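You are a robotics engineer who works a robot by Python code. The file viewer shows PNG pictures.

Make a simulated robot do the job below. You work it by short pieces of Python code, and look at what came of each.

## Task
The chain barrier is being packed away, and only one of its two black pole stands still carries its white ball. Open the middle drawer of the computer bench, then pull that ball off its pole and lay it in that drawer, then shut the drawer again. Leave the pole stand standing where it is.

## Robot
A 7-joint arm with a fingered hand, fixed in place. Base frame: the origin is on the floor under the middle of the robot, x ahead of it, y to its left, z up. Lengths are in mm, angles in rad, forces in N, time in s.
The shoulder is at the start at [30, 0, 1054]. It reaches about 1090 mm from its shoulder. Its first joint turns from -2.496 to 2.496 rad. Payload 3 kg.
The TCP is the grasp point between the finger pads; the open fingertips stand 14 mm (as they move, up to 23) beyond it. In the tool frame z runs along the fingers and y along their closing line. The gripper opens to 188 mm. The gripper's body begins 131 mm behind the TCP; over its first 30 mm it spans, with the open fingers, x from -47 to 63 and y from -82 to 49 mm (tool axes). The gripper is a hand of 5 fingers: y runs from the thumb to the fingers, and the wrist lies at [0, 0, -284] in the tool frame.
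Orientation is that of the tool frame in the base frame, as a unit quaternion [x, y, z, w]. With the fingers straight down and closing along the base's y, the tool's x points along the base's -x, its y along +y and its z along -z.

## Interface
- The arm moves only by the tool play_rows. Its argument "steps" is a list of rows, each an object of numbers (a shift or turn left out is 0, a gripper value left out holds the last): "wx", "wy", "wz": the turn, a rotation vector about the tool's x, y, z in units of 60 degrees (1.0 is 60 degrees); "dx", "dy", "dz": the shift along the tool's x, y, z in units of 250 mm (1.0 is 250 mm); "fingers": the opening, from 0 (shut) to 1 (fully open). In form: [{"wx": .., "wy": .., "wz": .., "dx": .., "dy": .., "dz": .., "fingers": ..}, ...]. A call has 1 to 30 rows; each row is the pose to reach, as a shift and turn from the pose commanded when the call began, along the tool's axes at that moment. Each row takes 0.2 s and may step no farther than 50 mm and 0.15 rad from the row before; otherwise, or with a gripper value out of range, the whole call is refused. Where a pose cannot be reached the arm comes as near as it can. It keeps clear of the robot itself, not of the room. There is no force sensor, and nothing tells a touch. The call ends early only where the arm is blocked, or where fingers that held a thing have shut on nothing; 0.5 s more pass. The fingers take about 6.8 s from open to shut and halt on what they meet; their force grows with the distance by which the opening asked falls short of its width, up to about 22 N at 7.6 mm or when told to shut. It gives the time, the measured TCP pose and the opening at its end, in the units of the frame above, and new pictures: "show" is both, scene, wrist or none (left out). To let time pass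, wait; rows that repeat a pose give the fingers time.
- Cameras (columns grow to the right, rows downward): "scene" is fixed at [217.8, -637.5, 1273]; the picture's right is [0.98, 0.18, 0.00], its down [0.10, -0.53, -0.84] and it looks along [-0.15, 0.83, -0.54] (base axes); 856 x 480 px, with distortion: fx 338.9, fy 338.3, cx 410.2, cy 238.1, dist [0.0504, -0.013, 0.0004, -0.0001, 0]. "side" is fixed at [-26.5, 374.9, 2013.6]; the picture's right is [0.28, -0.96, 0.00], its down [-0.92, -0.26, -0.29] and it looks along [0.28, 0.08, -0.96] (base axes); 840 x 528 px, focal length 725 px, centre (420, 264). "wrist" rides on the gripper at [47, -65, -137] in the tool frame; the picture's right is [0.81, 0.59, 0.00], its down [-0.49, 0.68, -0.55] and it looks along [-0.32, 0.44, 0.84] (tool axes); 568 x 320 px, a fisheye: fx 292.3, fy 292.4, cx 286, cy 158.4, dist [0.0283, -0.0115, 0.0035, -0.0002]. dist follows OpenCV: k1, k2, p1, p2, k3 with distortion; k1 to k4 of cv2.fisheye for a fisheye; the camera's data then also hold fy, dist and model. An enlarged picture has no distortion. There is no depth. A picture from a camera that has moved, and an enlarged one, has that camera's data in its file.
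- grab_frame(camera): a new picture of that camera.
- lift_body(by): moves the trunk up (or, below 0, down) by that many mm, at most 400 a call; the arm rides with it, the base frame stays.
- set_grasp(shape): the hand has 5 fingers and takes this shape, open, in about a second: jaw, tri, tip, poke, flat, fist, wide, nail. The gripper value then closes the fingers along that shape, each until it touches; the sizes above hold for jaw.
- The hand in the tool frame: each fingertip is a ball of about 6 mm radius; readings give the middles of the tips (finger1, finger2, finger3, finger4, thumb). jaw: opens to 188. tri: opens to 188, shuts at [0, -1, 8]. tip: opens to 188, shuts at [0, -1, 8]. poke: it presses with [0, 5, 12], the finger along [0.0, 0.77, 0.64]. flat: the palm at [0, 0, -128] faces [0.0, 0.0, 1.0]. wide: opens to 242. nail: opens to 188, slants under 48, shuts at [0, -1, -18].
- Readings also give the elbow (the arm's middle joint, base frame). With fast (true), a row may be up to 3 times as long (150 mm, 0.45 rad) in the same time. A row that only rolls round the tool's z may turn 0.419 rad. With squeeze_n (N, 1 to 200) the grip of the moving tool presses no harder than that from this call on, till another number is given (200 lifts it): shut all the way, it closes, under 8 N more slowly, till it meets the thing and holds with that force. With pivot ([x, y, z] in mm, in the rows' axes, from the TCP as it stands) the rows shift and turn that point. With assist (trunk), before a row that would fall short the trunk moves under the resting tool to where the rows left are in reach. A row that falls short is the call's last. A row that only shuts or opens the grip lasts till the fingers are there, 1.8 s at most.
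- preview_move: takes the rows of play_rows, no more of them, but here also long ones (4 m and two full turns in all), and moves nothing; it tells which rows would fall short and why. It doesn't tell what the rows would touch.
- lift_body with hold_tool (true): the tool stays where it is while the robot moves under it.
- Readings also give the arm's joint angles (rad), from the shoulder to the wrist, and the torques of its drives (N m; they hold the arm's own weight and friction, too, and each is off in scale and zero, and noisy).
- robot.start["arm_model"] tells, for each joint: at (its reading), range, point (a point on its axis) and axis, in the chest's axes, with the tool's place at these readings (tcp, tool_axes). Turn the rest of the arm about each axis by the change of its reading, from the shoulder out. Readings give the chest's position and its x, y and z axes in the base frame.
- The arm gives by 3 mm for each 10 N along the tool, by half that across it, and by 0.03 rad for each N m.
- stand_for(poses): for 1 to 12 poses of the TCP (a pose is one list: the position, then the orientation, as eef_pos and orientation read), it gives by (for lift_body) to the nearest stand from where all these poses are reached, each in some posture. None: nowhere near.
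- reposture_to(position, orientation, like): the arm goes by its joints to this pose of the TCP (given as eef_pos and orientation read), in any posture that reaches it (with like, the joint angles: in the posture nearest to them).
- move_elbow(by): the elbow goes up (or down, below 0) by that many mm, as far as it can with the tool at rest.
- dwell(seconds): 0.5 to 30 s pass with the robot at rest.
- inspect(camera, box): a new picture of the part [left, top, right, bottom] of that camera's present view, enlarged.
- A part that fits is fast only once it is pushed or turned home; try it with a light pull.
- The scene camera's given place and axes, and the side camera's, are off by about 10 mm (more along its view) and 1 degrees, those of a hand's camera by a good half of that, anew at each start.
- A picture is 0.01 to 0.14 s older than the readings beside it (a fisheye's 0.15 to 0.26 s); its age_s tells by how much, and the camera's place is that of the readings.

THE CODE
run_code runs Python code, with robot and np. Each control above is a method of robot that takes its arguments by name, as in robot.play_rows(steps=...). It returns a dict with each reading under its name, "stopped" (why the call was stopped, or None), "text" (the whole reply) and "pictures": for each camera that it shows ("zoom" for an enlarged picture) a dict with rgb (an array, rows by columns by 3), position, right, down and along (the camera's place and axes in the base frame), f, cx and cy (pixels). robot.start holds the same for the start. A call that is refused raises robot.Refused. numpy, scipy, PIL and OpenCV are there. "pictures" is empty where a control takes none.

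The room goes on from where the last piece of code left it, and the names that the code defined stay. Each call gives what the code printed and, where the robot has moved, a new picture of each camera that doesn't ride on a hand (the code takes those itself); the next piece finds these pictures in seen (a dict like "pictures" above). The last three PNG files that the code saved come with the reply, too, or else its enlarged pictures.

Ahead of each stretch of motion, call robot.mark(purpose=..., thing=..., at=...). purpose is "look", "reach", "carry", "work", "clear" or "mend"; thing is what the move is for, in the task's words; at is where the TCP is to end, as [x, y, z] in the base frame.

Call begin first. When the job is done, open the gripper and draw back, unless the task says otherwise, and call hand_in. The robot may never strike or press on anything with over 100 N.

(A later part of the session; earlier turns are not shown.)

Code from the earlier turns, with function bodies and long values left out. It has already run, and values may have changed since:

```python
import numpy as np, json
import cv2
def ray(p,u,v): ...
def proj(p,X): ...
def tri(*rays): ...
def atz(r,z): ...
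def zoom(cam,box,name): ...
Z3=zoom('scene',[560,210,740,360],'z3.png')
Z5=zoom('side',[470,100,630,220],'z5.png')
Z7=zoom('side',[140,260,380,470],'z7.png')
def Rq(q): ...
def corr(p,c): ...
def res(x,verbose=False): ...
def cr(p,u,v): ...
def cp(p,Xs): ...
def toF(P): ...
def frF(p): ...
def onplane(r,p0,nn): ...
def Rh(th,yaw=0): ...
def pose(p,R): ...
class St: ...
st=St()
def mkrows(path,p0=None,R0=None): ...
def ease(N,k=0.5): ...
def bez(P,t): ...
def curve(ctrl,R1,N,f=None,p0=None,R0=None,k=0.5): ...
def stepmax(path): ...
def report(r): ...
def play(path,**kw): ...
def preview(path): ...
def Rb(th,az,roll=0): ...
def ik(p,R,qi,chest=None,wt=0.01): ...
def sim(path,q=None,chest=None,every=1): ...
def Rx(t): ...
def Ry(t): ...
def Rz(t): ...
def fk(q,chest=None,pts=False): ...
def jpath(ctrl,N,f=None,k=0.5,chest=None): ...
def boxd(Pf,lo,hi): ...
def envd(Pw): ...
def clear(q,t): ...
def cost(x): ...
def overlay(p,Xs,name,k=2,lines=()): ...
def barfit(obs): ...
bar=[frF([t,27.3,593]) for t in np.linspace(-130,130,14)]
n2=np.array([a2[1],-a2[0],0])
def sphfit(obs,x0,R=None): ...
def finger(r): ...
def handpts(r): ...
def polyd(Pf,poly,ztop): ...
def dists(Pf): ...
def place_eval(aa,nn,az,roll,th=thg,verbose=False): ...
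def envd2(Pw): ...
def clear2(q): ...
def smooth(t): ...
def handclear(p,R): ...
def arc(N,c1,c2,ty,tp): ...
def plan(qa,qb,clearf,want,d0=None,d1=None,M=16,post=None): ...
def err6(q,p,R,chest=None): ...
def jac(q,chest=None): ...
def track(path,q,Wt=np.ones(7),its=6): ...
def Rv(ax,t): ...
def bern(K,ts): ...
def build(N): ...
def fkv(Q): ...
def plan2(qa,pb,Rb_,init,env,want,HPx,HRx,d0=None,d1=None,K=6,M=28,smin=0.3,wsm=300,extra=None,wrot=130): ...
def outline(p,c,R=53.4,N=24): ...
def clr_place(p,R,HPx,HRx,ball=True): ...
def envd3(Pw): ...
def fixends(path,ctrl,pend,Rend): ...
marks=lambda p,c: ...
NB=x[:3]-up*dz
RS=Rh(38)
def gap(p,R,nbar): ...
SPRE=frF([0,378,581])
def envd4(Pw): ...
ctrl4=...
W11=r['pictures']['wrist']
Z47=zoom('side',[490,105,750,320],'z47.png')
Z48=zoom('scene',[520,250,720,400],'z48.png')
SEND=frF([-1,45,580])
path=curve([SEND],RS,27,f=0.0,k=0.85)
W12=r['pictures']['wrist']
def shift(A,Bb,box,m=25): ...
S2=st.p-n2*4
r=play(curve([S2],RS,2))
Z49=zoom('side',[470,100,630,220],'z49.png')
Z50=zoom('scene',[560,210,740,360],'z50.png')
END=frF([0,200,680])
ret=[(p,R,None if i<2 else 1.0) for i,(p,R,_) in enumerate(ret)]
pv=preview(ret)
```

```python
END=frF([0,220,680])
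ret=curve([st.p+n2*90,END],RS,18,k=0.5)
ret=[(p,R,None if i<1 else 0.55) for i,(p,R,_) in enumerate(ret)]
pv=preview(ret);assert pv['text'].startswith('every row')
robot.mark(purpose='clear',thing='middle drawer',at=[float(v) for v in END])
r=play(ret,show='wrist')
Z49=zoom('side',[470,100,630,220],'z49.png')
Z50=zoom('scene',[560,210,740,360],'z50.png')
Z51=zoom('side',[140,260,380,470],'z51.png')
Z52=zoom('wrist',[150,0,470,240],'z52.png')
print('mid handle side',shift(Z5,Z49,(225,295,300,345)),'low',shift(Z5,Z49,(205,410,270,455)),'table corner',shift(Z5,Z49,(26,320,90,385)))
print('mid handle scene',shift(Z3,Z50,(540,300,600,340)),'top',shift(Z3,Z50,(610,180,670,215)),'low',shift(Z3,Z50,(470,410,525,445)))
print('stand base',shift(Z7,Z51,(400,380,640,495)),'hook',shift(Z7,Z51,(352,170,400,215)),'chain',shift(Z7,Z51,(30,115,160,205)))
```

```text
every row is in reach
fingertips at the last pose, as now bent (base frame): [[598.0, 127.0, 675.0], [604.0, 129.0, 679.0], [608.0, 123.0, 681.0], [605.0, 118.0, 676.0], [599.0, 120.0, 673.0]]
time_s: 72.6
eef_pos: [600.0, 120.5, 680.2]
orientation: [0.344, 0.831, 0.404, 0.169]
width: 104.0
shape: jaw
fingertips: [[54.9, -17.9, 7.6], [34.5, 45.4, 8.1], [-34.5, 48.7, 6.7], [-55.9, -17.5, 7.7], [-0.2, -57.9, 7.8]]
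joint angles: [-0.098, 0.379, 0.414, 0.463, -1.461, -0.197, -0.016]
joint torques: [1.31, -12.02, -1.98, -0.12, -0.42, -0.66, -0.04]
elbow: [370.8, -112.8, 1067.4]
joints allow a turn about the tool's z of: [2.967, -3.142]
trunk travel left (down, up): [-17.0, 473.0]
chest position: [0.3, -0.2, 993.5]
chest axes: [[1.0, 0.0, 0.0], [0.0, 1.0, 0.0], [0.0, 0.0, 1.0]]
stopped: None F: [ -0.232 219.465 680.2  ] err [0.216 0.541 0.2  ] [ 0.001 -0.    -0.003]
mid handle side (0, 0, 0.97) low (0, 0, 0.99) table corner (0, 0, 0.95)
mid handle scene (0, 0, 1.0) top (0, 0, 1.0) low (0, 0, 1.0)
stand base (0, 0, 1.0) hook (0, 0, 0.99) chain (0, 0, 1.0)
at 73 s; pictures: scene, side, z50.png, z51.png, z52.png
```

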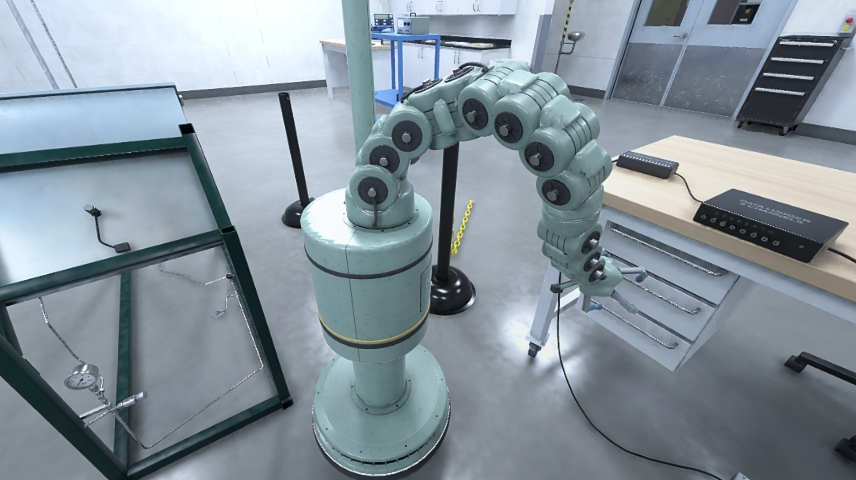

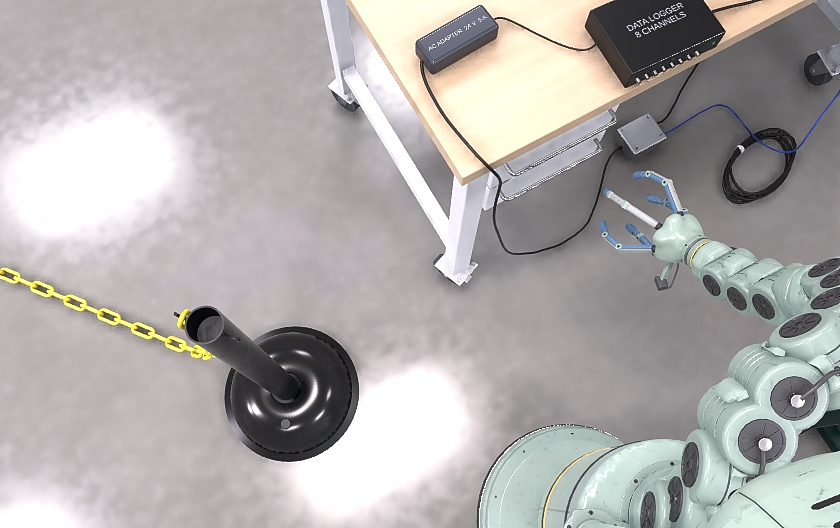

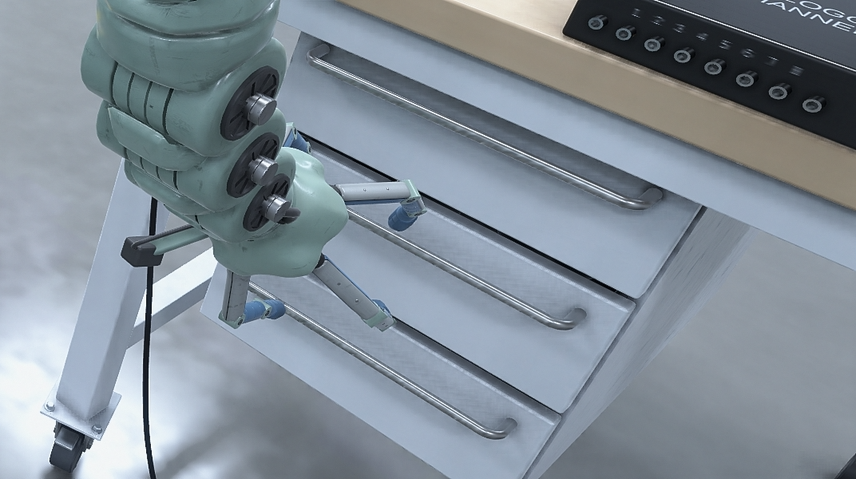

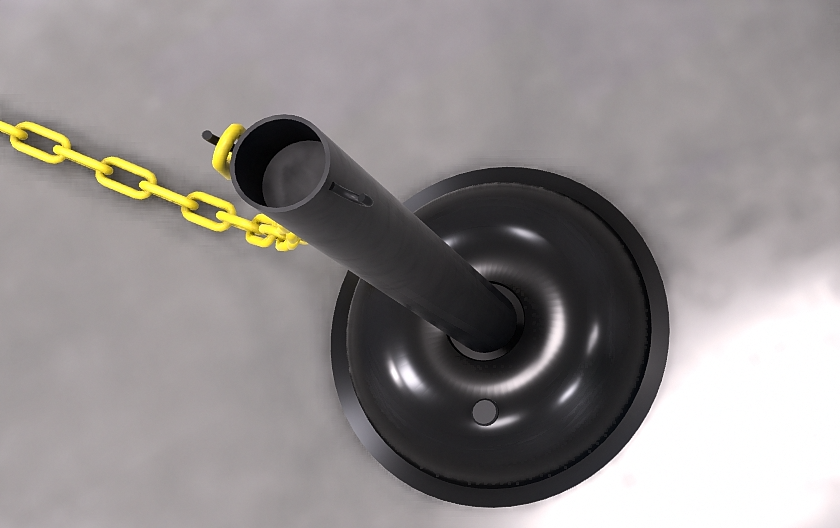

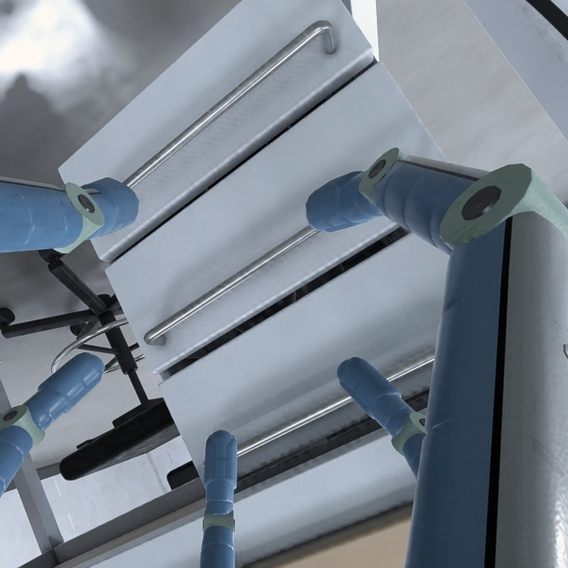

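Request:
hand_in()

```text
Handed in.
```

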